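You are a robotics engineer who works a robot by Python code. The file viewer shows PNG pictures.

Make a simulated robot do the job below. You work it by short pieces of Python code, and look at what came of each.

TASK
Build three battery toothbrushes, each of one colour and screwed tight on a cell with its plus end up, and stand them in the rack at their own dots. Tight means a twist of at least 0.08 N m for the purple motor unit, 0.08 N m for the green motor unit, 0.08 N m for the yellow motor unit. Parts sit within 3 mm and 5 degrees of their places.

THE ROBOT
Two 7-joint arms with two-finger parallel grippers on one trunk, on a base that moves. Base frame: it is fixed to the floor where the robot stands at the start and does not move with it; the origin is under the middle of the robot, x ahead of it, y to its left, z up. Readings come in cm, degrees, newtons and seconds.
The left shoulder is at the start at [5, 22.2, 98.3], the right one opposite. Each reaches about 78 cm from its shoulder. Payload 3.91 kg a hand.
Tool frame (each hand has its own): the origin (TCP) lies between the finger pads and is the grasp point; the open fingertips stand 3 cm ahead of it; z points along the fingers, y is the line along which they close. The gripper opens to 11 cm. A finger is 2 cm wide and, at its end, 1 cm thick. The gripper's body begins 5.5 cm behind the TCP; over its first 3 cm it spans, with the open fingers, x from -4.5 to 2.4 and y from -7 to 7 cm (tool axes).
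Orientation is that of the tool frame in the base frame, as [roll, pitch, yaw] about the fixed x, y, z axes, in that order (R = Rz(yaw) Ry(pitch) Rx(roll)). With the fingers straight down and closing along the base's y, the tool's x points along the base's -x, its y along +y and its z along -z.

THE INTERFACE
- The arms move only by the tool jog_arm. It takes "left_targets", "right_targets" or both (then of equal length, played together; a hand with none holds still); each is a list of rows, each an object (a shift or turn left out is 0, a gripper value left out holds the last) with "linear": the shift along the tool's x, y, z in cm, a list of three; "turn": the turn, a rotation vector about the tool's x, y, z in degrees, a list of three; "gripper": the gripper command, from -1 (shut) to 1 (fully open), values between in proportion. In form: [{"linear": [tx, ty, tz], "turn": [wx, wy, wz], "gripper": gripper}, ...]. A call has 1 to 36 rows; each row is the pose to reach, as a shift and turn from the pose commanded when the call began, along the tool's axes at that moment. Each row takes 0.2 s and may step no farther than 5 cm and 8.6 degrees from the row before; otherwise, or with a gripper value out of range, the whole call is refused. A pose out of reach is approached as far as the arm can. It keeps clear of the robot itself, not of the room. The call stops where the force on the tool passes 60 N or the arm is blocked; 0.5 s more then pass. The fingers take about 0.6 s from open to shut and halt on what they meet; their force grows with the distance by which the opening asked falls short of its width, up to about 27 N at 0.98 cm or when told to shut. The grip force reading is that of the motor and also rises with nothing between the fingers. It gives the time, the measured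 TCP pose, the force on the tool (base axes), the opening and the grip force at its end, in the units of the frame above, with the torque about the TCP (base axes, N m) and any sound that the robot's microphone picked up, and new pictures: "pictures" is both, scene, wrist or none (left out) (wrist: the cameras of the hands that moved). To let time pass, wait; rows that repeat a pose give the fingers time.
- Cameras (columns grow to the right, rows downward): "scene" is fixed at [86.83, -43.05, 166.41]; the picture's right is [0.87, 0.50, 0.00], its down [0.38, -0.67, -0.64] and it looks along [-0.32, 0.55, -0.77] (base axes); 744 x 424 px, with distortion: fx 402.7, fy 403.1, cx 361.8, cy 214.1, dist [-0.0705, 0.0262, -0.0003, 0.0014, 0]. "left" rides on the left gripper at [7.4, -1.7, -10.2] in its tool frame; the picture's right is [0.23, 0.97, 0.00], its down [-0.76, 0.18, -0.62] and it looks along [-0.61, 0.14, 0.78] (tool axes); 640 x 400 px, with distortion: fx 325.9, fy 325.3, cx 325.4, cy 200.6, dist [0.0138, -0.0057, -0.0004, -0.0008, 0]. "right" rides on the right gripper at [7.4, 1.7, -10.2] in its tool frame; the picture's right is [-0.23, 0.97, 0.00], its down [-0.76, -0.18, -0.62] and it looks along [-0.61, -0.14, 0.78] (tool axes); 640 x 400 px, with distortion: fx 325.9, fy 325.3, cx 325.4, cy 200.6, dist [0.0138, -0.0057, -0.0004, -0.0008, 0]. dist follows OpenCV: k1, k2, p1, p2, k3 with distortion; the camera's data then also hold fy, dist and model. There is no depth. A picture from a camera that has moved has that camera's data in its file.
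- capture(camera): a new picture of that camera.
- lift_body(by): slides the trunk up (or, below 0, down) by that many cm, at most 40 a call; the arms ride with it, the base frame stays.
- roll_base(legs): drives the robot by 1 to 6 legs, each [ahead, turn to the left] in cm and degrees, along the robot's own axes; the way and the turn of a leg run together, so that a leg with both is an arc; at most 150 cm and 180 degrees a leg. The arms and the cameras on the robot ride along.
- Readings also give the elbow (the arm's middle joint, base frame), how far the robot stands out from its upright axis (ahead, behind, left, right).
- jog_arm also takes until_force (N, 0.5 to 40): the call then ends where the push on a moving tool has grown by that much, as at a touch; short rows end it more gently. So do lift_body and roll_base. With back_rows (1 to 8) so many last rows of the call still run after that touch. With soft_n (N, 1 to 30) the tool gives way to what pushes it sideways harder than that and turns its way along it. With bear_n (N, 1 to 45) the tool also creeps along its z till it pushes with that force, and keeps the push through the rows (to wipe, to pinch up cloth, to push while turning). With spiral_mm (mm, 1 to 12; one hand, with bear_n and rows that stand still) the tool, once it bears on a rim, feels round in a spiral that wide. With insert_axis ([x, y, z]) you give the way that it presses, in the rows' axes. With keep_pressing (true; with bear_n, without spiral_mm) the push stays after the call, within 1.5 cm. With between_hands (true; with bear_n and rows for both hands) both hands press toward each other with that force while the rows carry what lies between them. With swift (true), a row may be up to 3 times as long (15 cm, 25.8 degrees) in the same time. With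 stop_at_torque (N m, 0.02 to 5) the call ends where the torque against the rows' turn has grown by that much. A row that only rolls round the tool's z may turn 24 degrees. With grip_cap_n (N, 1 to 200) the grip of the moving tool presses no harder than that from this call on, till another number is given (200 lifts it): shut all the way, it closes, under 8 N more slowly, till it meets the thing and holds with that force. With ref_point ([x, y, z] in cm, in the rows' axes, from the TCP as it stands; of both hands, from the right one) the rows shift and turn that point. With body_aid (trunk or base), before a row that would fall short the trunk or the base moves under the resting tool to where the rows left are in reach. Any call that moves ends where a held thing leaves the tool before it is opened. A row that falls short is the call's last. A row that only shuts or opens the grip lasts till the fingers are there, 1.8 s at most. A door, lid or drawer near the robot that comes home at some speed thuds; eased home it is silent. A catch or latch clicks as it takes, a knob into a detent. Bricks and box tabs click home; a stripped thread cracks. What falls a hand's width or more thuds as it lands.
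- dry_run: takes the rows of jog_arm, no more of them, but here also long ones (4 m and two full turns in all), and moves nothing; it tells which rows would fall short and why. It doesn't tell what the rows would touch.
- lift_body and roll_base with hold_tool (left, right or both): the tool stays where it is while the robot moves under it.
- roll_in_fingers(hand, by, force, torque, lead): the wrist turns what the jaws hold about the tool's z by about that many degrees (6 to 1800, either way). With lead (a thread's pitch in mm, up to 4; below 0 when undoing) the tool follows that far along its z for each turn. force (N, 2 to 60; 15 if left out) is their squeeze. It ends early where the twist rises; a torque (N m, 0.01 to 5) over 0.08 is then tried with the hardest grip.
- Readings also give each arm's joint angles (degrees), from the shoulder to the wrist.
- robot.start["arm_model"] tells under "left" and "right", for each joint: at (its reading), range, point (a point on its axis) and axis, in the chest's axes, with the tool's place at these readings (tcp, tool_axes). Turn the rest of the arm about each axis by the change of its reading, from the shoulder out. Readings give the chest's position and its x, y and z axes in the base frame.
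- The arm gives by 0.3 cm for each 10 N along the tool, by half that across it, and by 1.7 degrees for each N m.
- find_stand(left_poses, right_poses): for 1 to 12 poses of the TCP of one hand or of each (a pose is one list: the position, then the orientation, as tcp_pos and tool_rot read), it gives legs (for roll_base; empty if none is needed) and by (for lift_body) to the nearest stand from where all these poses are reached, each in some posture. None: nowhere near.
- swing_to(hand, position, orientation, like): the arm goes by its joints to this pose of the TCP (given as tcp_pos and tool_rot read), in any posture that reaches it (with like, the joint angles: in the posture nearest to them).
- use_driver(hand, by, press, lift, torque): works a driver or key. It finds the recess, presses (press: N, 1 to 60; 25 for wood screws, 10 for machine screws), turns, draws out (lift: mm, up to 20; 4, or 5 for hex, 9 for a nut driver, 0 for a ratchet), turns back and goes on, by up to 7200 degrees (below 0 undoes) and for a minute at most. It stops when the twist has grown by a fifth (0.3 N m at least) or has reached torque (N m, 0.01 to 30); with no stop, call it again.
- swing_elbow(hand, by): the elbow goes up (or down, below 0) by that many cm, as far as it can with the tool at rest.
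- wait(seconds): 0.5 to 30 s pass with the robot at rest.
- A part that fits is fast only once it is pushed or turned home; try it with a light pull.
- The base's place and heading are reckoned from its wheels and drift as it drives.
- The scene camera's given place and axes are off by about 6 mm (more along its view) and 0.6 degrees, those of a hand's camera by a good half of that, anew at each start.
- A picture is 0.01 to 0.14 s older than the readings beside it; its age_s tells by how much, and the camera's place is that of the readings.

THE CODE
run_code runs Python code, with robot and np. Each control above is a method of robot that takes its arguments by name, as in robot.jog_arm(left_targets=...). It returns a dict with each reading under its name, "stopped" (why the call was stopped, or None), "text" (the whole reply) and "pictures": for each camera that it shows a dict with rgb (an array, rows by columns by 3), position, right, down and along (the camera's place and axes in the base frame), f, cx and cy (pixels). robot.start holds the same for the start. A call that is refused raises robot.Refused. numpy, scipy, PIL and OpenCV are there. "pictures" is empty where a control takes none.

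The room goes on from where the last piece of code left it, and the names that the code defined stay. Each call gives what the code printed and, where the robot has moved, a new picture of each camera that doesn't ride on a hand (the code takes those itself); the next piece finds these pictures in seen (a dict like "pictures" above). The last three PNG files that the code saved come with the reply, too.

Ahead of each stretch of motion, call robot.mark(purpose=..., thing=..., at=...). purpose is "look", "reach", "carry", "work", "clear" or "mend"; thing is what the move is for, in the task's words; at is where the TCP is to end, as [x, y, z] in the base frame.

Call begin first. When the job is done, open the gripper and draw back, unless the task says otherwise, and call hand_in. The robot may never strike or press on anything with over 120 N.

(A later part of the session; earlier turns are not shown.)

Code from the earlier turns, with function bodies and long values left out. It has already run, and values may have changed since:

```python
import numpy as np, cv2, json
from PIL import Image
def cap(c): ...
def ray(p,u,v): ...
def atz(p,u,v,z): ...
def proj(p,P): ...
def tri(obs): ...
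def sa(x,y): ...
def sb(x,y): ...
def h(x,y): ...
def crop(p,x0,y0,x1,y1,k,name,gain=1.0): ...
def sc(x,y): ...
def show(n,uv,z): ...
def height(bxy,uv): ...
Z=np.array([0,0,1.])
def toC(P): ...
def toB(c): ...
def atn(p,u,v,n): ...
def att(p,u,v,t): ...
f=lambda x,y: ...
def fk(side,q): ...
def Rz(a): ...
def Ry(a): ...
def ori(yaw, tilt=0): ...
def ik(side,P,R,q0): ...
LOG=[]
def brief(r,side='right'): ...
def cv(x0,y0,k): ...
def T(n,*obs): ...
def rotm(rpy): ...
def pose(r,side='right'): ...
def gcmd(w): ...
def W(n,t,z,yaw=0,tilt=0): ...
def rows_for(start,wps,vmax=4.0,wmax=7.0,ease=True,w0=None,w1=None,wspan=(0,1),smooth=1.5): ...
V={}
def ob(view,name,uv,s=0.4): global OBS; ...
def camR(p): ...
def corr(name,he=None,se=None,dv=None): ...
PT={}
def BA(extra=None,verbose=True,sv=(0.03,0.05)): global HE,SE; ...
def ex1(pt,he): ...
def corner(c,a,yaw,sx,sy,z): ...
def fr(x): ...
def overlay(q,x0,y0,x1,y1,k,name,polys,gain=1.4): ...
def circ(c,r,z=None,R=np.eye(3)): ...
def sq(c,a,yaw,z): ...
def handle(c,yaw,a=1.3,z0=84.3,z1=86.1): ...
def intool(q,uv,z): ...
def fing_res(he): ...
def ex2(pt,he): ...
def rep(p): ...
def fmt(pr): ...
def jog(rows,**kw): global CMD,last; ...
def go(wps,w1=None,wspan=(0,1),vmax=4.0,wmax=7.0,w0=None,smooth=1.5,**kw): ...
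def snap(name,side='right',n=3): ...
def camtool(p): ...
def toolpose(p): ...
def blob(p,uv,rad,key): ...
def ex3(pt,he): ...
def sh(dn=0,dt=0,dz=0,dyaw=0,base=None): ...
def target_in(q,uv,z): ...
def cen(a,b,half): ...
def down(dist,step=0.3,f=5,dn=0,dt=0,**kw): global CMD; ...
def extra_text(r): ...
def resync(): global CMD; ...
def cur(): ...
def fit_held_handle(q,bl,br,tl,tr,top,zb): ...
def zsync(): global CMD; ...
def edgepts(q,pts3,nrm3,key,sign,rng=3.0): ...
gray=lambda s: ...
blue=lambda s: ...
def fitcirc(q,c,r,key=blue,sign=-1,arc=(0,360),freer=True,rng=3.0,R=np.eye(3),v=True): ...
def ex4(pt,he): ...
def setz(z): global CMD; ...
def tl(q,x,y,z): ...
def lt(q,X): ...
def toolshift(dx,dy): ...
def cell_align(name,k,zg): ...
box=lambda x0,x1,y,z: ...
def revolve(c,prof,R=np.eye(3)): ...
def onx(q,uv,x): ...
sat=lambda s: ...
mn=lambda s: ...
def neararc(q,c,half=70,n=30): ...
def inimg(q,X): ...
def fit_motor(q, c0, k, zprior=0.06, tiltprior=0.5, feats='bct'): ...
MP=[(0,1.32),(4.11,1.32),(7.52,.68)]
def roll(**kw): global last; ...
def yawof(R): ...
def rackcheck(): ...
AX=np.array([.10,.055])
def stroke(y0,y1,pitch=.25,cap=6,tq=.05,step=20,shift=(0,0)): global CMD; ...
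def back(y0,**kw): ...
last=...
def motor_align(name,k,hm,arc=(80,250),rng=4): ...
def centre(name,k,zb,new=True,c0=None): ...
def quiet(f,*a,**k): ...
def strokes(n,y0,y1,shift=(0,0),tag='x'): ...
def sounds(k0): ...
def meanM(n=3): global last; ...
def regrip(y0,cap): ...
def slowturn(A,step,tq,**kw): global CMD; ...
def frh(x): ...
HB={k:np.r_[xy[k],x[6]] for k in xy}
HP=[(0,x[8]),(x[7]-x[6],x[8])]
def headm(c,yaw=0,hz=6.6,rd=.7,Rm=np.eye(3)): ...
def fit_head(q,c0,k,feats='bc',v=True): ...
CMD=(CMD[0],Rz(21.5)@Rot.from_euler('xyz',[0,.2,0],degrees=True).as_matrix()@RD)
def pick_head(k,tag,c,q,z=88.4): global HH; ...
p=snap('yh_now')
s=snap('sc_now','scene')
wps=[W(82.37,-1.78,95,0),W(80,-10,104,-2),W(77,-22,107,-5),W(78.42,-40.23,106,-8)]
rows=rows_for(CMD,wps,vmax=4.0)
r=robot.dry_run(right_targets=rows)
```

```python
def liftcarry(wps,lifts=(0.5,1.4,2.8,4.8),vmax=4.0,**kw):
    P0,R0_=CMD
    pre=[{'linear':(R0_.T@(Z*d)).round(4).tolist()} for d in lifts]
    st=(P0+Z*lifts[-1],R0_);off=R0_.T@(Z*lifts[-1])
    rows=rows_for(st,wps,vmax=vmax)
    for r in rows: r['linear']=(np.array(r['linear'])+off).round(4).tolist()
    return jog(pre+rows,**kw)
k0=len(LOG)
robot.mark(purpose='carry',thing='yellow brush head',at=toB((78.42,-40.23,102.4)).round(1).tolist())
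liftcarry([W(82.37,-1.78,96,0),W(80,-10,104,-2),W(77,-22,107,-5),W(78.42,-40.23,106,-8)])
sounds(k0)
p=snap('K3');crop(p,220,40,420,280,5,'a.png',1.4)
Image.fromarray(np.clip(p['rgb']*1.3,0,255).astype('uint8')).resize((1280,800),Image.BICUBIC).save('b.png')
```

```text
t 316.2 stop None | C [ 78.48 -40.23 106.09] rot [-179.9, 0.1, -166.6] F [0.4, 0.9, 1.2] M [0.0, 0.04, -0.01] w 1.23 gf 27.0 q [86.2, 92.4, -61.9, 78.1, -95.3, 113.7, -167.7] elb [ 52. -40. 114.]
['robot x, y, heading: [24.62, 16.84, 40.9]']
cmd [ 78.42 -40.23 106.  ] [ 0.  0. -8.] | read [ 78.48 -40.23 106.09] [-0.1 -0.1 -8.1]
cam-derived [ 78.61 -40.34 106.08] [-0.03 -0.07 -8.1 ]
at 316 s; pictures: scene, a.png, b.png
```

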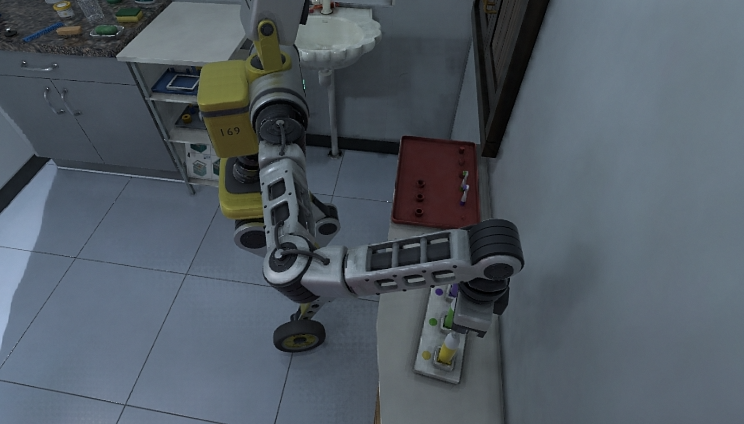

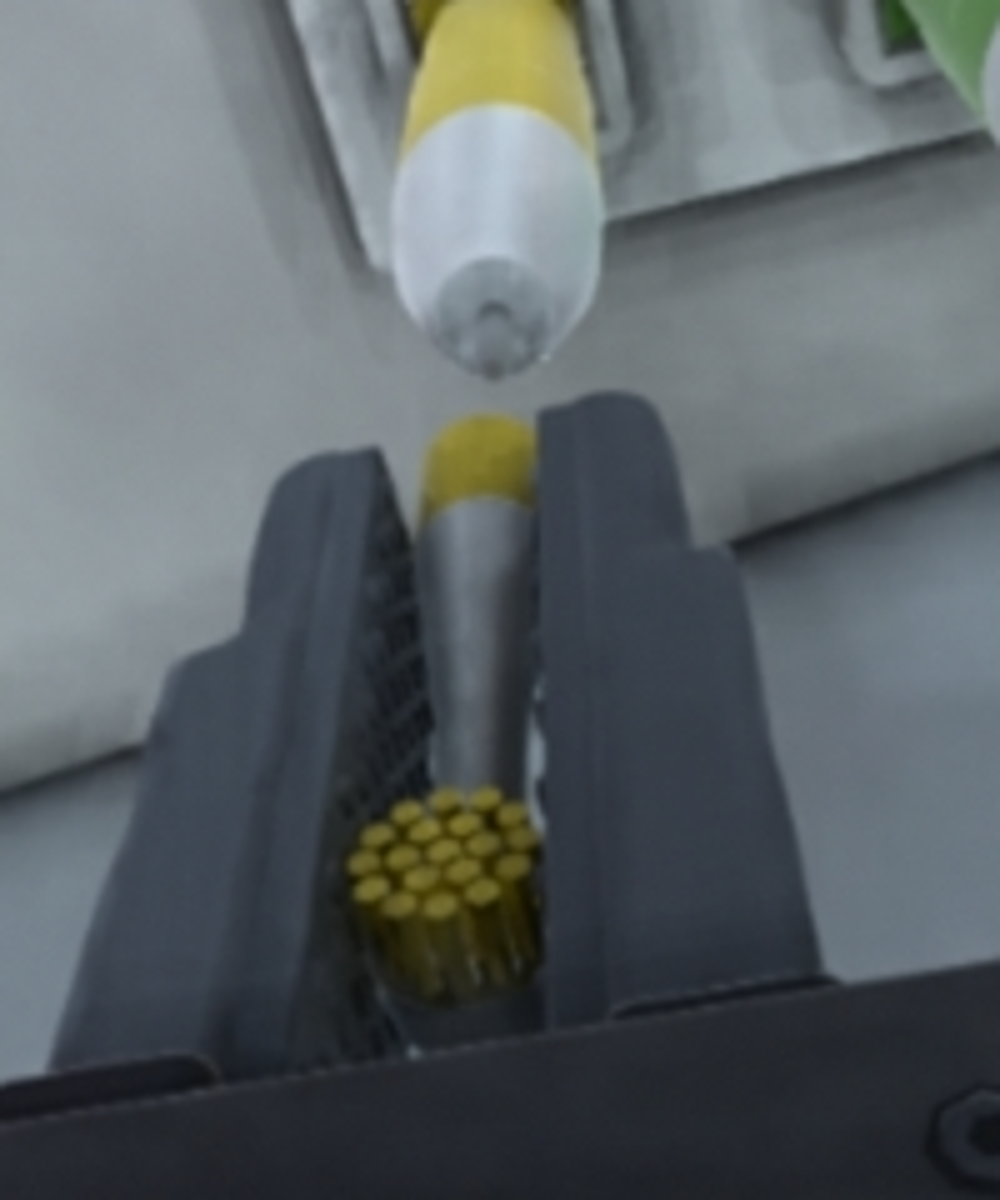

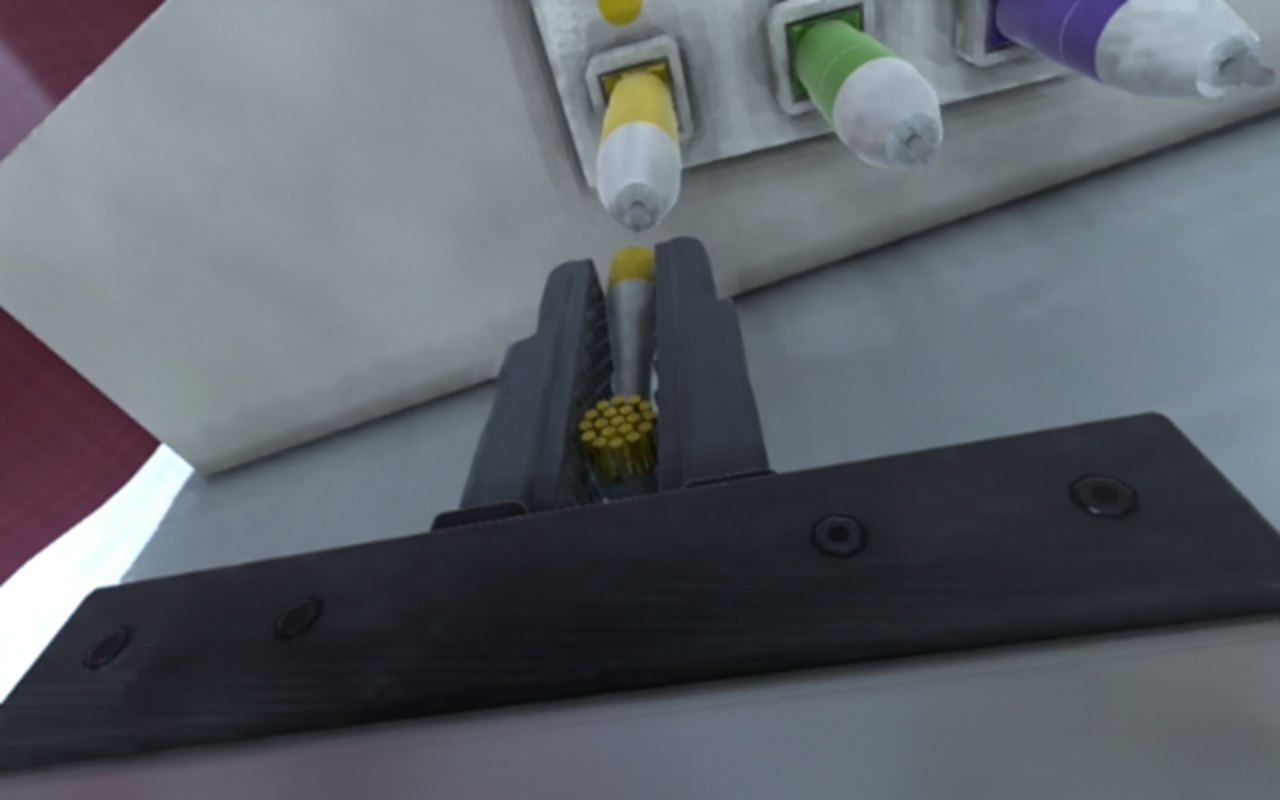

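```python
q=corr('K3')
def align(name,k,zb=91.14,hz=3.71,img='a.png'):
    q=corr(name);best=None
    for dn in(0,-.15,.15):
        for dt in(0,-.15,.15):
            c=np.r_[(PT['s'+k]+toB((dn,dt,0)))[:2],zb]
            cc_=c+Z*MP[1][0];e=neararc(q,cc_,50);uv,n,g=edgepts(q,cc_+1.32*e,e,mn,-1,2.5)
            if best is None or np.mean(g)>best[0]: best=(np.mean(g),c)
    mb,Rm=fit_motor(q,best[1],k,tiltprior=.4,feats='ct')
    top=mb+Rm@[0,0,7.52]
    print('motor bottom',toC(mb),'top',toC(top),'top in tool',lt(q,top))
    hc=fit_head(q,tl(q,.15,.05,hz),k)
    polys=revolve(mb,MP+[(7.52,.2),(8.9,.2)],Rm)+revolve(hc,HP)
    overlay(q,280,45,360,165,10,img,polys,1.3)
    crop(q,280,45,360,165,10,'b.png',1.3)
    return q,mb,Rm,hc
q,mb,Rm,hc=align('K3','y')
```

```text
motor fit shift [-0.04 -0.07  0.01] lean [-0.01  0.25] rms 0.13
motor bottom [ 78.26 -40.14  91.15] top [ 78.29 -40.15  98.67] top in tool [0.22 0.09 7.39]
head [ 78.4  -40.2  102.34] in tool [0.11 0.05 3.71] rms 0.16
at 316 s; pictures: a.png, b.png
```

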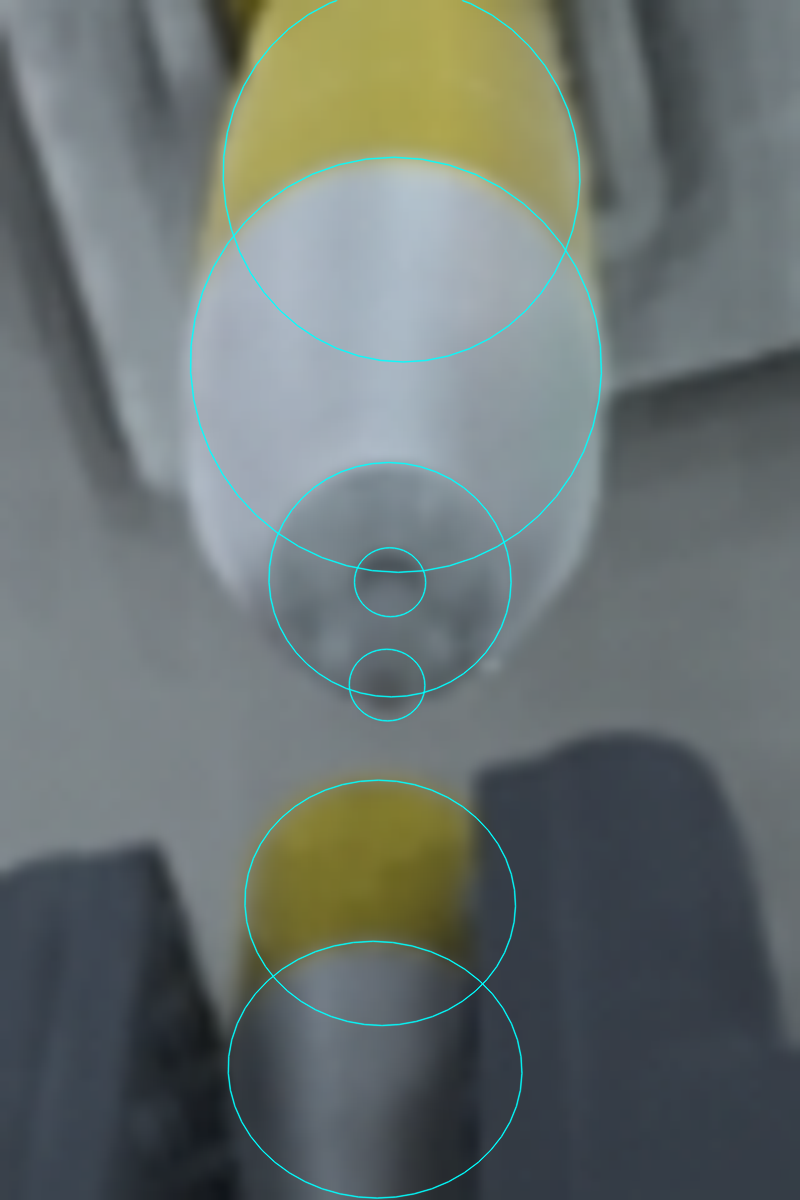

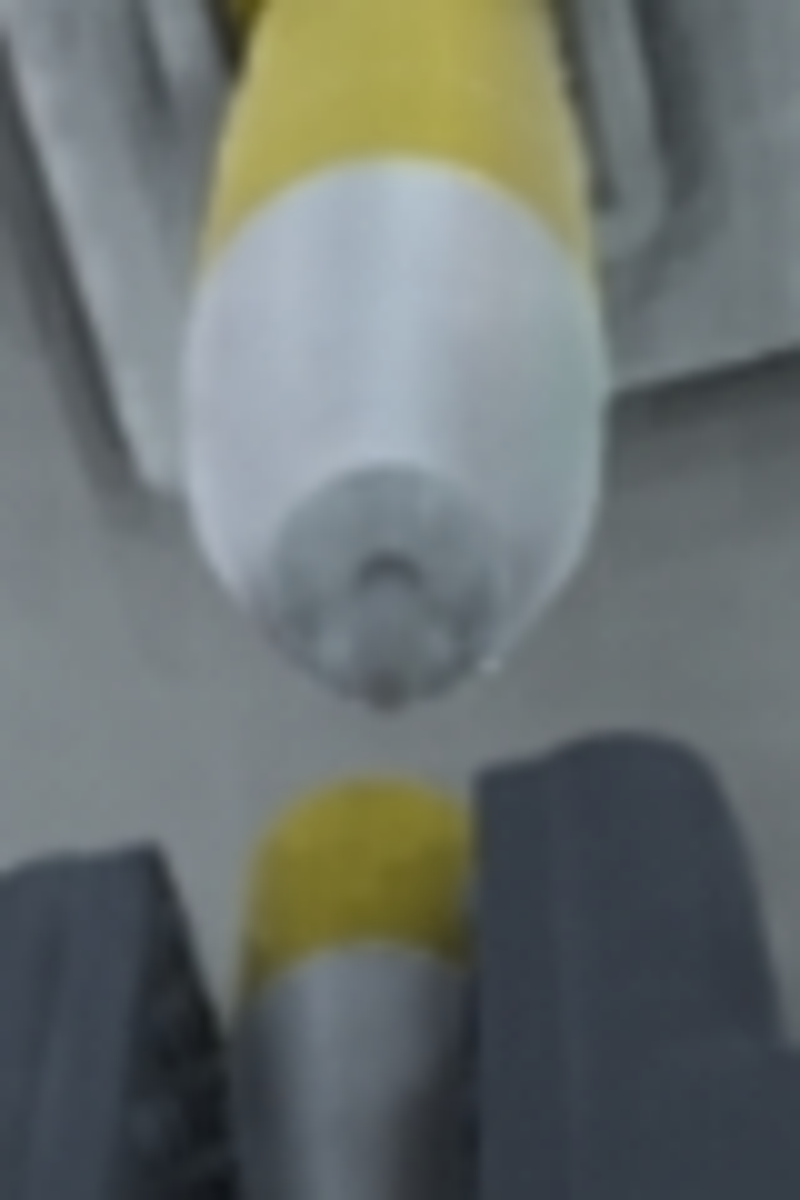

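```python
k0=len(LOG)
d=toolshift(.09,.03)
r=down(3.3,step=.3,f=6,**d)
sounds(k0)
p=snap('K4');crop(p,270,60,370,200,8,'b.png',1.4)
```

```text
t 318.9 stop None | C [ 78.3  -40.17 102.99] rot [-179.9, 0.2, -166.7] F [-0.1, 0.8, 4.6] M [0.02, -0.01, 0.0] w 1.23 gf 27.6 q [82.6, 95.4, -65.7, 81.1, -92.1, 106.6, -166.7] elb [ 51. -40. 114.]
['robot x, y, heading: [24.62, 16.84, 40.9]']
cmd [ 78.34 -40.19 102.7 ] [ 0.  0. -8.] | read [ 78.3  -40.17 102.99] [-0.1 -0.2 -8.2]
cam-derived [ 78.34 -40.15 102.99] [-0.16 -0.19 -8.1 ]
at 319 s; pictures: scene, b.png
```

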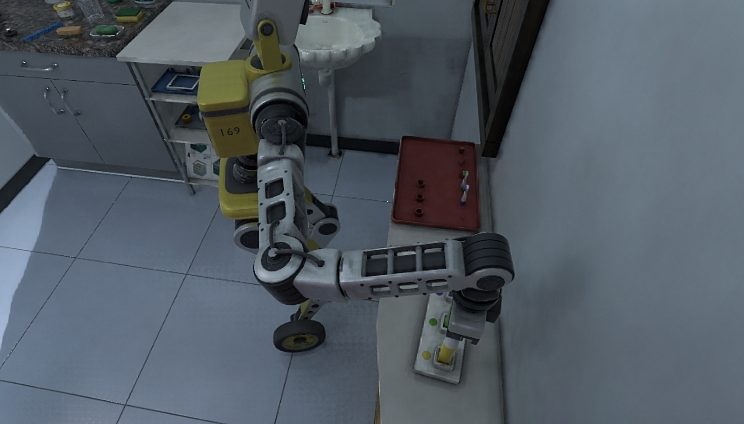

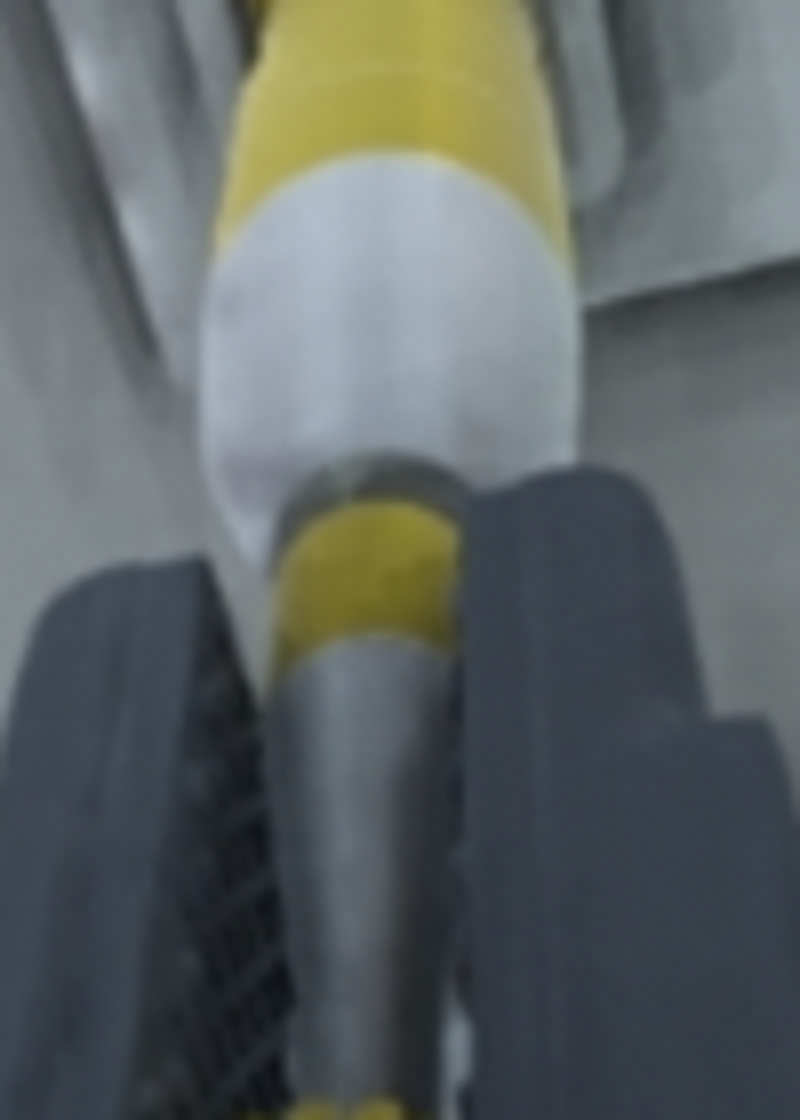

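```python
k0=len(LOG)
r=down(1.0,step=.15,f=14)
sounds(k0);print(r['text'][-600:])
p=snap('K5');crop(p,270,60,370,200,8,'b.png',1.4)
q,mb,Rm,hc=align('K5','y')
crop(p,270,60,370,200,8,'b.png',1.4)
```

```text
t 320.6 stop None | C [ 78.22 -40.14 102.56] rot [-179.9, 0.5, -166.5] F [1.2, 0.4, 11.9] M [-0.05, -0.05, -0.02] w 1.23 gf 27.3 q [81.8, 95.9, -66.5, 81.6, -91.6, 104.9, -166.6] elb [ 50. -41. 114.]
['robot x, y, heading: [24.62, 16.84, 40.9]', 'heard: snap']
cmd [ 78.34 -40.19 101.7 ] [ 0.  0. -8.] | read [ 78.22 -40.14 102.56] [-0.1 -0.5 -8. ]
.68, 102.56]
right_tool_rot: [-179.9, 0.5, -166.5]
right_ft_force: [1.2, 0.4, 11.9]
right_moment: [-0.05, -0.05, -0.02]
right_gripper_width: 1.23
right_grip_force: 27.3
right_joint angles: [81.8, 95.9, -66.5, 81.6, -91.6, 104.9, -166.6]
right_elbow: [61.43, -19.42, 113.54]
right joints allow a turn about the tool's z of: [330.0, 0.0]
trunk travel left (down, up): [-37.0, 11.3]
robot x, y, heading: [24.62, 16.84, 40.9]
stands out: [37.2, 29.3, 45.8, 66.8]
chest position: [24.58, 17.26, 112.73]
chest axes: [[0.7535, 0.6575, 0.0007], [-0.6574, 0.7535, -0.0013], [-0.0013, 0.0005, 1.0]]
heard: snap
cam-derived [ 78.34 -40.13 102.39] [-0.1  -0.52 -8.04]
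motor fit shift [ 0.   -0.   -0.01] lean [ 0.02 -0.28] rms 0.14
motor bottom [ 78.16 -40.08  91.13] top [ 78.12 -40.07  98.65] top in tool [0.22 0.07 3.51]
head [ 78.21 -40.09  98.45] in tool [0.12 0.05 3.71] rms 0.16
at 321 s; pictures: scene, a.png, b.png
```

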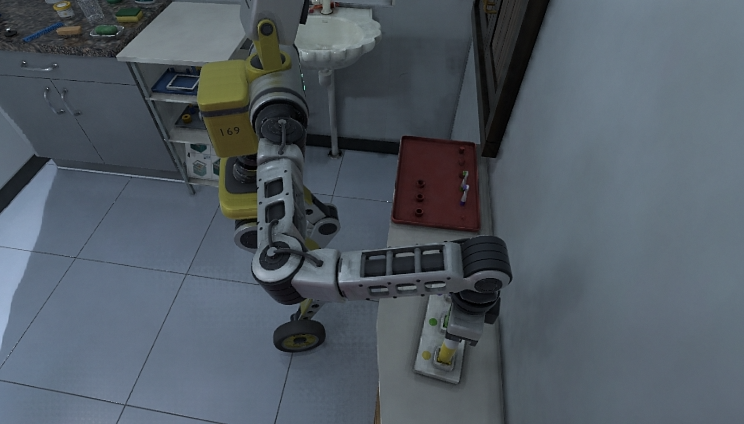

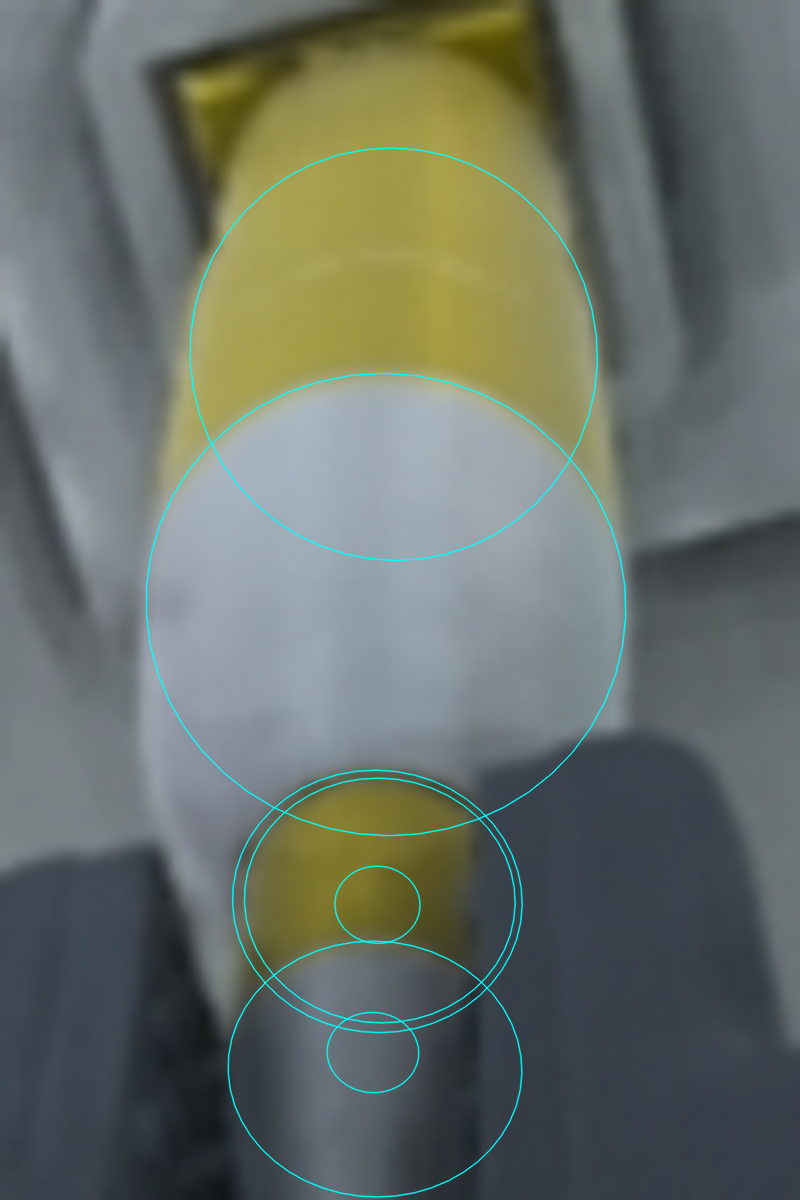

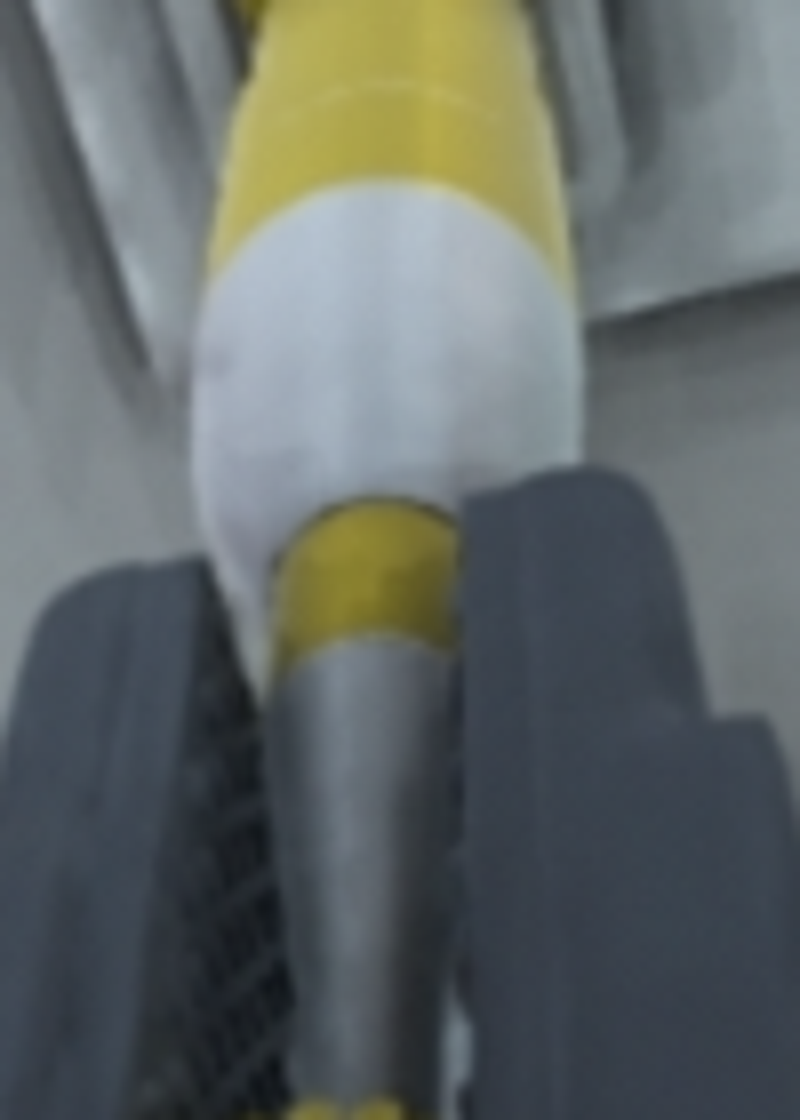

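```python
robot.mark(purpose='work',thing='yellow brush head',at=toB((78.34,-40.19,102.7)).round(1).tolist())
k0=len(LOG)
jog([{'linear':[0,0,-.55]},{'linear':[0,0,-1.0]}])
sounds(k0)
p=snap('K6');crop(p,270,30,370,170,8,'b.png',1.4);crop(V['K5'],270,30,370,170,8,'a.png',1.4)
```

```text
t 321.4 stop None | C [ 78.29 -40.22 102.77] rot [-179.9, 0.1, -166.5] F [0.2, -0.1, -0.2] M [-0.03, -0.01, -0.01] w 1.23 gf 26.7 q [82.0, 95.6, -65.7, 81.4, -91.8, 106.1, -166.6] elb [ 50. -41. 114.]
['robot x, y, heading: [24.62, 16.84, 40.9]']
cmd [ 78.34 -40.19 102.7 ] [ 0.  0. -8.] | read [ 78.29 -40.22 102.77] [-0.1 -0.1 -8. ]
cam-derived [ 78.29 -40.18 102.66] [-0.09 -0.08 -8.14]
at 321 s; pictures: scene, b.png, a.png
```

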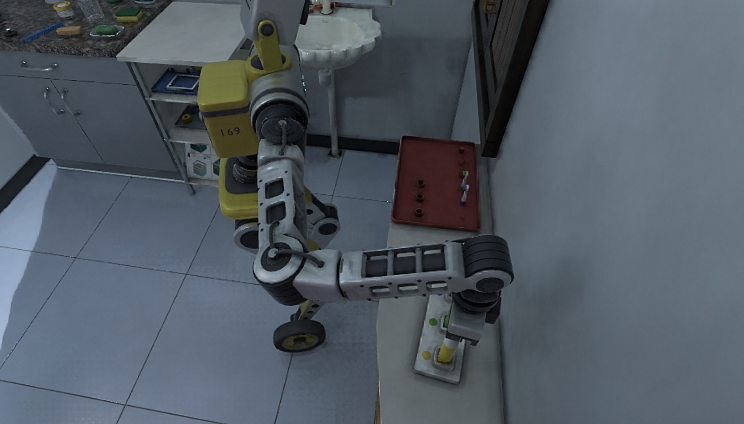

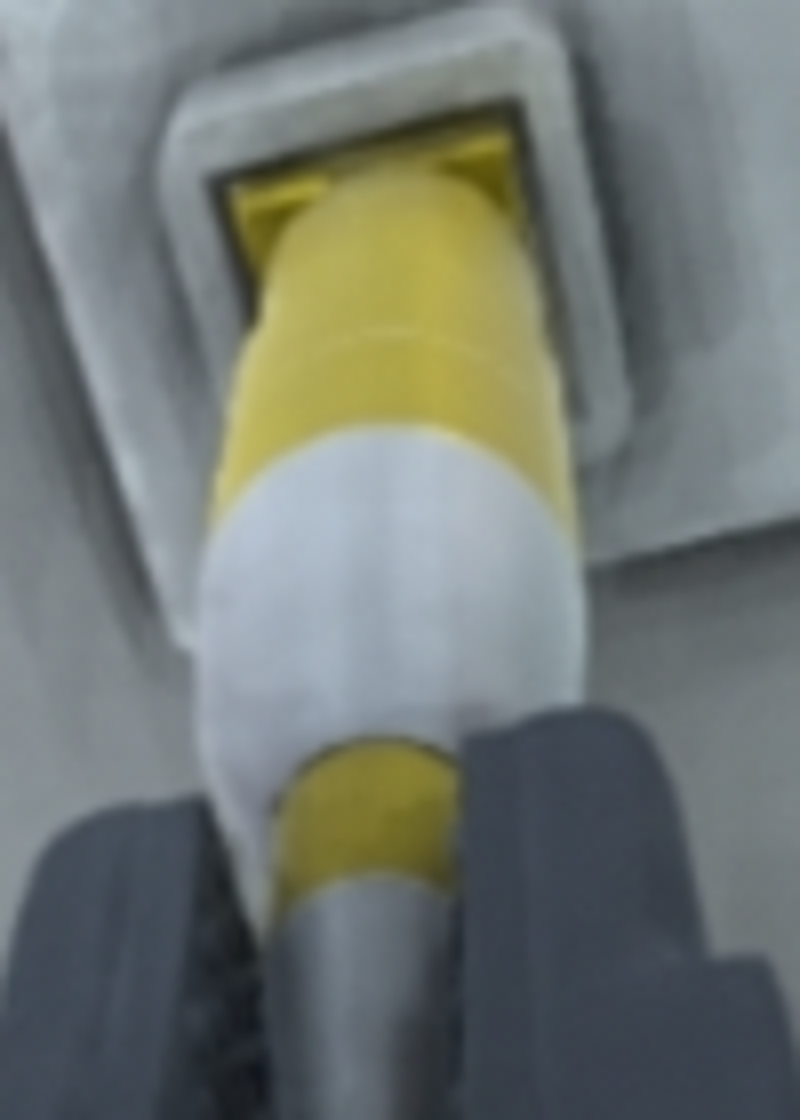

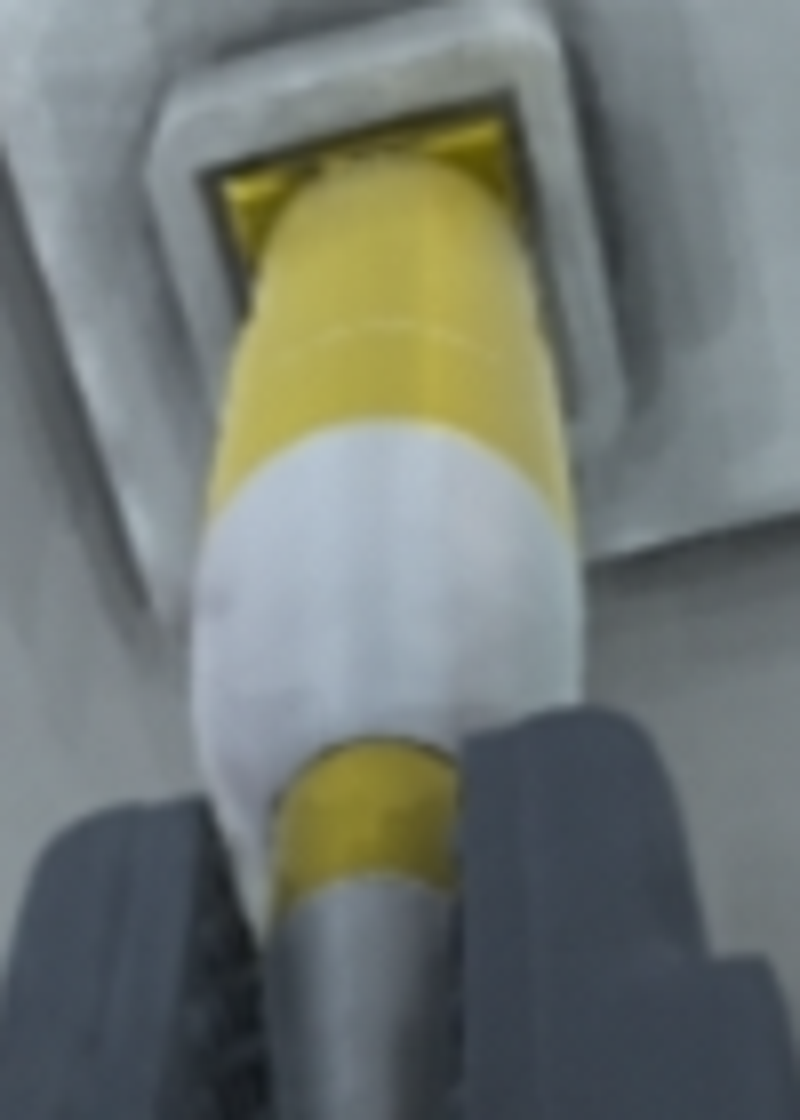

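```python
k0=len(LOG)
robot.mark(purpose='clear',thing='yellow toothbrush',at=toB((76.3,-39.9,110)).round(1).tolist())
jog([{'linear':[0,0,.42]},{'linear':[0,0,.42],'gripper':gcmd(3.2)},{'linear':[0,0,.42],'gripper':gcmd(3.2)}])
p=snap('K7');crop(p,250,30,390,270,4,'a.png',1.4)
sounds(k0)
wps=[sh(dz=3,**toolshift(.5,0)),sh(dz=8,**toolshift(2.2,0)),W(77,-30,110.5,-6),W(81,0,104,0),W(82.33,8.49,100,0),W(82.33,8.49,97,0)]
r=robot.dry_run(right_targets=rows_for(CMD,wps));print(r['text'][:300])
```

```text
t 322.2 stop None | C [ 78.25 -40.24 102.46] rot [-179.9, 0.1, -166.5] F [0.2, 0.4, 0.2] M [-0.01, 0.03, -0.04] w 3.23 gf 0.1 q [81.6, 95.8, -66.2, 81.5, -91.6, 105.4, -166.6] elb [ 50. -41. 114.]
['right_mean force: [0.13, -0.55, -0.15]', 'robot x, y, heading: [24.62, 16.84, 40.9]']
cmd [ 78.34 -40.19 102.28] [ 0.  0. -8.] | read [ 78.25 -40.24 102.46] [-0.1 -0.1 -8. ]
cam-derived [ 78.33 -40.23 102.41] [-0.23 -0.05 -8.14]
right hand would fall short: row 16, 17 (row 16: joint 1, 2 at its end (1 is at the shoulder); short by 1.8 cm and 0.0 degrees; another posture of the arm reaches the last pose; with body_aid the robot looks for a place from which the rows are in reach)
at 322 s; pictures: scene, a.png
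```

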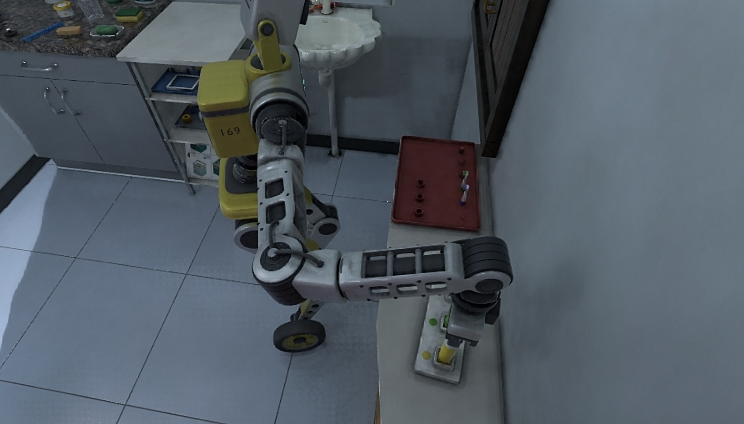

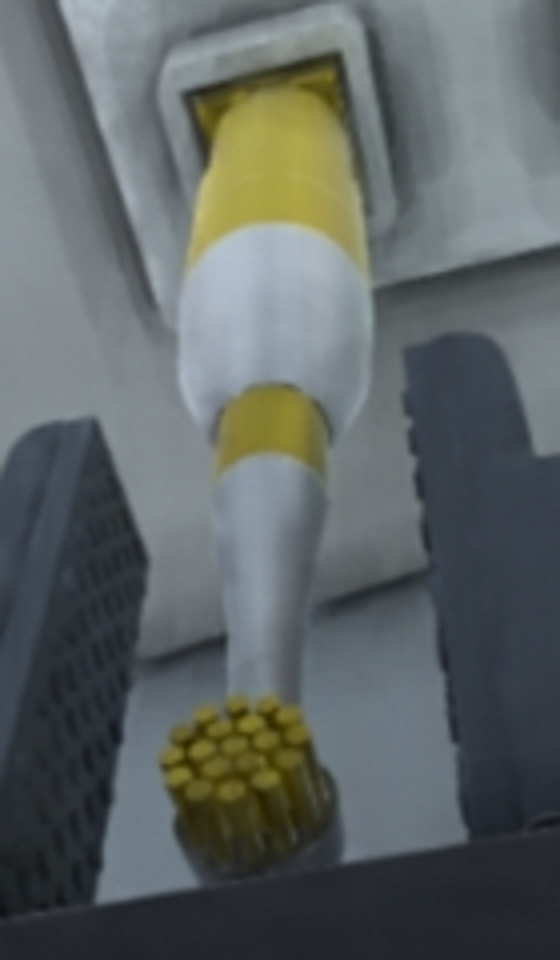

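```python
am=robot.start['arm_model']['right']
print([ (j['range']) for j in am['joints']] if 'joints' in am else am.keys())
def dr(wps,**kw):
    rows=rows_for(CMD,wps,**kw);r=robot.dry_run(right_targets=rows);print(len(rows),r['text'][:260]);return r
pre=[sh(dz=3,**toolshift(.5,0)),sh(dz=8,**toolshift(2.2,0))]
for tail in ([W(77,-30,110.5,-6),W(81,-5,100,0),W(82.33,8.49,97,0)],
             [W(77,-30,110.5,-6),W(81,-5,100,0),W(82.33,8.49,97,0),W(82.33,8.49,88.4,0)],
             [W(77,-30,110.5,-6),W(81,-5,100,10),W(82.33,8.49,97,15),W(82.33,8.49,88.4,15)],
             [W(77,-30,110.5,-6),W(81,-5,100,-10),W(82.33,8.49,97,-15),W(82.33,8.49,88.4,-15)],
             [W(77,-30,110.5,-6),W(81,-5,100,0),W(82.37,3.3,97,0),W(82.37,3.3,88.4,0)]):
    for vm in (4,3):
        dr(pre+tail,vmax=vm)
for r in LOG:
    if 'right_tcp_pos' in r and toC(np.array(r['right_tcp_pos']))[1]>2: print(toC(np.array(r['right_tcp_pos'])),r['right_joint angles'],r['right_tool_rot'])
```

```text
dict_keys(['at', 'range', 'point', 'axis', 'slides', 'tcp', 'tool_axes'])
17 right hand would fall short: row 16, 17 (row 16: joint 1, 2 at its end (1 is at the shoulder); short by 0.5 cm and 0.0 degrees; another posture of the arm reaches the last pose; with body_aid the robot looks for a place from which the rows are in reach)
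22 right hand would fall short: row 21, 22 (row 21: joint 1, 2 at its end (1 is at the shoulder); short by 0.6 cm and 0.0 degrees; another posture of the arm reaches the last pose; with body_aid the robot looks for a place from which the rows are in reach)
19 right hand would fall short: row 16, 17, 18, 19 (row 16: joint 1, 2 at its end (1 is at the shoulder); short by 1.5 cm and 0.0 degrees; another posture of the arm reaches the last pose; with body_aid the robot looks for a place from which the rows are in reach
25 right hand would fall short: row 21, 22, 23, 24, 25 (row 21: joint 1, 2 at its end (1 is at the shoulder); short by 0.9 cm and 0.0 degrees; another posture of the arm reaches the last pose; with body_aid the robot looks for a place from which the rows are in r
19 right hand would fall short: row 16, 17, 18, 19 (row 16: joint 1, 2 at its end (1 is at the shoulder); short by 1.5 cm and 0.0 degrees; another posture of the arm reaches the last pose; with body_aid the robot looks for a place from which the rows are in reach
25 right hand would fall short: row 21, 22, 23, 24, 25 (row 21: joint 1, 2 at its end (1 is at the shoulder); short by 0.9 cm and 0.0 degrees; another posture of the arm reaches the last pose; with body_aid the robot looks for a place from which the rows are in r
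19 right hand would fall short: row 16, 17, 18, 19 (row 16: joint 1, 2 at its end (1 is at the shoulder); short by 1.5 cm and 0.0 degrees; another posture of the arm reaches the last pose; with body_aid the robot looks for a place from which the rows are in reach
25 right hand would fall short: row 21, 22, 23, 24, 25 (row 21: joint 1, 2 at its end (1 is at the shoulder); short by 0.9 cm and 0.0 degrees; another posture of the arm reaches the last pose; with body_aid the robot looks for a place from which the rows are in r
18 right hand would fall short: row 18 (row 18: joint 1, 2 at its end (1 is at the shoulder); short by 0.6 cm and 0.0 degrees; another posture of the arm reaches the last pose; with body_aid the robot looks for a place from which the rows are in reach)
23 right hand would fall short: row 23 (row 23: joint 1, 2 at its end (1 is at the shoulder); short by 0.5 cm and 0.0 degrees; another posture of the arm reaches the last pose; with body_aid the robot looks for a place from which the rows are in reach)
[ 65.94   7.95 101.75] [135.7, 28.7, -128.8, 120.5, -58.9, 62.4, -90.4] [-179.9, -0.2, -158.4]
[66.94  8.79 90.9 ] [114.2, 27.7, -128.4, 118.3, -82.1, 57.4, -56.9] [179.8, 0.4, 179.2]
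[66.96  8.78 90.94] [114.3, 27.7, -128.3, 118.3, -82.1, 57.4, -57.0] [179.8, 0.4, 179.2]
[72.91 19.2  99.5 ] [107.3, 16.1, -106.9, 88.5, -72.8, 79.0, -98.2] [180.0, 0.0, -152.5]
[72.83 19.07 90.65] [99.1, 14.8, -112.8, 88.4, -80.2, 70.0, -96.3] [180.0, 0.1, -152.5]
[72.83 19.06 90.64] [99.1, 14.8, -112.8, 88.4, -80.2, 70.0, -96.3] [180.0, 0.1, -152.5]
[ 77.96  16.5  100.99] [100.7, 21.3, -96.6, 81.3, -79.2, 88.7, -93.8] [179.9, -0.5, -165.8]
[77.79 16.71 90.66] [91.8, 20.5, -103.1, 81.9, -86.4, 77.6, -92.8] [179.6, -0.1, -165.4]
[77.81 16.69 90.7 ] [91.9, 20.4, -103.2, 81.7, -86.3, 77.9, -92.8] [180.0, -0.1, -165.4]
[70.72  3.2  96.17] [93.2, 49.6, -92.9, 118.8, -88.4, 88.6, -76.3] [180.0, 0.0, -173.5]
[70.71  3.27 91.21] [87.4, 49.0, -96.0, 118.1, -95.3, 83.7, -76.1] [180.0, 0.0, -173.5]
[70.7   3.29 91.23] [87.5, 49.0, -96.0, 118.1, -95.3, 83.7, -76.1] [179.9, 0.0, -173.5]
[70.75  8.62 96.07] [87.4, 38.8, -86.9, 112.2, -91.3, 92.1, -72.2] [180.0, 0.0, -173.5]
[70.83  8.55 91.39] [82.4, 38.9, -90.1, 111.3, -97.3, 87.5, -73.0] [180.0, 0.0, -173.5]
[70.83  8.55 91.39] [82.4, 38.9, -90.1, 111.3, -97.3, 87.5, -73.0] [180.0, 0.0, -173.5]
[81.98 13.79 98.56] [87.0, 27.0, -81.4, 89.7, -107.5, 94.8, -99.8] [180.0, 15.0, -158.3]
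[82.08 13.73 89.64] [78.7, 27.2, -86.5, 88.9, -114.8, 85.7, -98.2] [179.9, 15.0, -158.3]
[82.07 13.75 89.65] [78.7, 27.2, -86.5, 88.9, -114.8, 85.7, -98.2] [179.9, 15.0, -158.3]
[82.18 18.98 98.16] [85.6, 16.8, -80.2, 79.1, -110.7, 95.2, -100.5] [-179.8, 14.9, -158.5]
[82.11 18.87 89.56] [78.0, 17.0, -85.1, 78.2, -116.3, 86.6, -99.0] [-179.9, 15.0, -158.5]
[82.12 18.85 89.54] [77.9, 17.0, -85.1, 78.2, -116.3, 86.6, -98.9] [-179.9, 15.0, -158.5]
[82.3  24.05 97.7 ] [90.6, 6.1, -84.3, 65.2, -106.6, 92.8, -102.1] [-179.5, 14.9, -158.7]
[81.93 24.03 89.62] [83.1, 7.0, -88.7, 66.7, -111.1, 84.9, -99.7] [179.8, 14.9, -158.5]
[81.94 24.02 89.62] [83.1, 7.0, -88.7, 66.8, -111.1, 84.9, -99.7] [179.8, 14.9, -158.5]
at 322 s; pictures: scene
```

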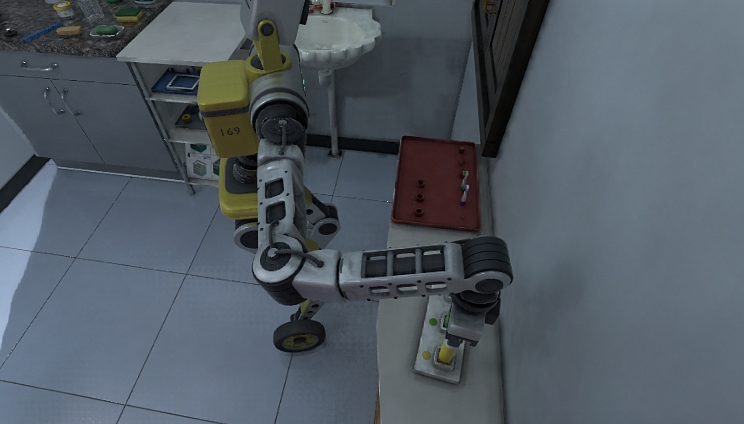

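```python
print(am['range'],am['at'],am['slides'])
prev=None
for r in LOG:
    if 'right_tcp_pos' in r:
        c=toC(np.array(r['right_tcp_pos']))
        if prev is not None and abs(c[1]-prev[0][1])>15: print(prev[0],prev[1],'->',c,r['right_joint angles'])
        prev=(c,r['right_joint angles'])
end=[W(82.33,8.49,97,0),W(82.33,8.49,88.4,0)]
for tail in ([W(73,-33,108,-6),W(75,-20,101,-2),W(81,0,98,0)],
             [W(72,-33,104,-6),W(73,-20,98,-2),W(80,0,97,0)],
             [W(79,-30,110.5,-6),W(82,-15,104,0)],
             [W(77,-30,110.5,-6),W(81,-12,99,0)],
             ):
    dr(pre+tail+end)
```

```text
[[-66.0, 170.0], [-23.0, 147.0], [-147.0, 147.0], [2.0, 144.0], [-164.0, 164.0], [-115.0, 115.0], [-172.0, 172.0]] [152.27, 0.29, -107.74, 52.78, -29.41, 115.16, -123.36] [False, False, False, False, False, False, False]
[66.96  8.78 90.94] [114.3, 27.7, -128.3, 118.3, -82.1, 57.4, -57.0] -> [ 80.19 -25.53 100.26] [124.7, 85.9, -119.3, 98.5, -86.9, 95.0, -140.9]
[ 80.2  -25.39  92.26] [114.1, 85.4, -123.5, 98.5, -89.6, 80.5, -139.9] -> [72.91 19.2  99.5 ] [107.3, 16.1, -106.9, 88.5, -72.8, 79.0, -98.2]
[72.83 19.06 90.64] [99.1, 14.8, -112.8, 88.4, -80.2, 70.0, -96.3] -> [ 79.13 -32.68 100.4 ] [117.5, 93.2, -108.1, 92.7, -90.8, 99.6, -153.4]
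[ 79.18 -32.85  92.17] [101.1, 93.9, -107.8, 93.7, -91.5, 83.1, -152.0] -> [ 77.96  16.5  100.99] [100.7, 21.3, -96.6, 81.3, -79.2, 88.7, -93.8]
[77.81 16.69 90.7 ] [91.9, 20.4, -103.2, 81.7, -86.3, 77.9, -92.8] -> [ 78.42 -40.15 100.34] [101.4, 96.6, -91.2, 82.6, -92.5, 100.0, -157.2]
[ 78.03 -40.22  92.06] [92.6, 97.9, -99.3, 84.3, -90.1, 83.2, -158.8] -> [70.95 -1.84 96.71] [94.9, 60.4, -93.4, 123.5, -87.6, 89.4, -82.4]
[70.78 -1.86 91.11] [87.8, 59.7, -97.0, 122.7, -95.8, 83.1, -82.1] -> [ 80.54 -25.45  99.49] [92.7, 86.0, -85.7, 98.1, -88.8, 96.8, -133.3]
[ 80.19 -25.37  94.82] [87.4, 86.7, -88.6, 99.2, -90.3, 88.7, -133.0] -> [70.72  3.2  96.17] [93.2, 49.6, -92.9, 118.8, -88.4, 88.6, -76.3]
[70.7   3.29 91.23] [87.5, 49.0, -96.0, 118.1, -95.3, 83.7, -76.1] -> [ 79.44 -32.67  99.41] [90.8, 93.1, -83.9, 92.9, -89.7, 96.9, -145.7]
[ 79.16 -32.72  95.17] [86.2, 93.8, -87.5, 93.4, -89.8, 88.7, -145.8] -> [70.75  8.62 96.07] [87.4, 38.8, -86.9, 112.2, -91.3, 92.1, -72.2]
[70.83  8.55 91.39] [82.4, 38.9, -90.1, 111.3, -97.3, 87.5, -73.0] -> [ 78.16 -40.2   99.42] [85.3, 97.4, -78.3, 83.3, -90.2, 97.1, -159.6]
[ 78.26 -40.11  95.02] [81.1, 97.8, -83.0, 83.9, -88.6, 88.4, -159.3] -> [81.98 13.79 98.56] [87.0, 27.0, -81.4, 89.7, -107.5, 94.8, -99.8]
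[82.07 13.75 89.65] [78.7, 27.2, -86.5, 88.9, -114.8, 85.7, -98.2] -> [ 80.17 -25.32  99.45] [80.1, 93.0, -74.2, 111.7, -99.4, 86.1, -126.7]
[ 80.5  -25.38  96.05] [40.1, 84.0, -35.5, 98.5, -93.6, 95.2, -64.0] -> [82.18 18.98 98.16] [85.6, 16.8, -80.2, 79.1, -110.7, 95.2, -100.5]
[82.12 18.85 89.54] [77.9, 17.0, -85.1, 78.2, -116.3, 86.6, -98.9] -> [ 78.23 -40.25  99.23] [81.0, 107.1, -79.1, 96.9, -93.4, 78.5, -154.9]
[ 78.42 -40.22  95.85] [41.8, 100.8, -48.3, 83.4, -81.4, 84.9, -108.5] -> [82.3  24.05 97.7 ] [90.6, 6.1, -84.3, 65.2, -106.6, 92.8, -102.1]
[81.94 24.02 89.62] [83.1, 7.0, -88.7, 66.8, -111.1, 84.9, -99.7] -> [ 79.12 -32.79  98.72] [82.0, 102.6, -75.7, 105.6, -94.3, 82.7, -148.8]
[ 79.63 -32.79  96.  ] [31.2, 96.5, -32.8, 92.6, -84.4, 88.1, -106.1] -> [82.26 -1.94 97.02] [83.2, 51.3, -75.6, 95.2, -93.2, 99.5, -117.2]
[82.42 -1.89 88.54] [74.4, 50.9, -79.2, 94.2, -100.0, 89.1, -117.9] -> [ 78.48 -40.23 106.09] [86.2, 92.4, -61.9, 78.1, -95.3, 113.7, -167.7]
19 every row is in reach
20 every row is in reach
19 right hand would fall short: row 16, 17, 18, 19 (row 16: joint 1, 2 at its end (1 is at the shoulder); short by 1.6 cm and 0.0 degrees; another posture of the arm reaches the last pose; with body_aid the robot looks for a place from which the rows are in reach
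19 right hand would fall short: row 16, 17, 18, 19 (row 16: joint 1, 2 at its end (1 is at the shoulder); short by 1.4 cm and 0.0 degrees; another posture of the arm reaches the last pose; with body_aid the robot looks for a place from which the rows are in reach
at 322 s; pictures: scene
```

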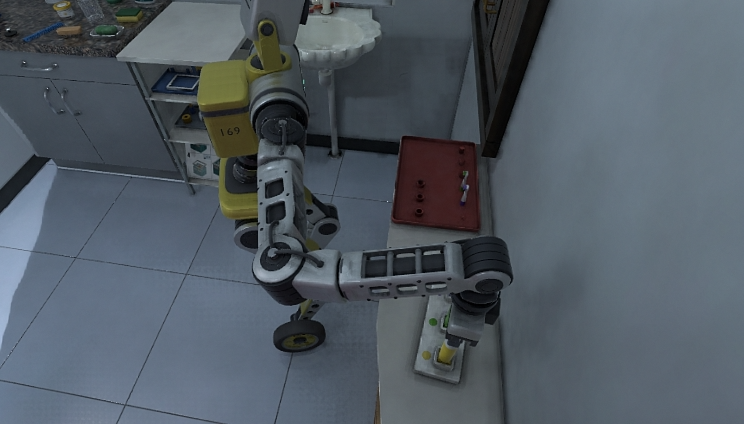

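```python
k0=len(LOG)
robot.mark(purpose='reach',thing='green brush head',at=toB((82.33,8.49,88.4)).round(1).tolist())
wps=pre+[W(73,-33,108,-6),W(75,-20,101,-2),W(81,0,98,0),W(82.33,8.49,97,0)]
r=dr(wps);assert 'every row' in r['text']
go(wps,w1=2.6,wspan=(.4,.9))
sounds(k0)
p=snap('L1');q=corr('L1');c=fit_head(q,HB['g'],'g')
overlay(q,240,20,400,240,5,'c.png',headm(c,hz=6.5,rd=.67))
```

```text
17 every row is in reach
t 326.6 stop None | C [82.39  8.39 97.1 ] rot [-179.9, 0.3, -158.6] F [-0.2, 0.2, 0.0] M [-0.01, 0.01, -0.01] w 2.68 gf 0.1 q [81.2, 32.5, -71.0, 84.7, -99.2, 103.4, -110.4] elb [ 71. -17. 110.]
['robot x, y, heading: [24.62, 16.84, 40.9]']
cmd [82.33  8.49 97.  ] [-0.  0. -0.] | read [82.39  8.39 97.1 ] [-0.1 -0.3 -0.1]
cam-derived [82.38  8.48 97.05] [-0.1  -0.15 -0.09]
head [82.18  8.76 84.78] in tool [ 0.22  0.32 12.27] rms 0.1
at 327 s; pictures: scene, c.png
```

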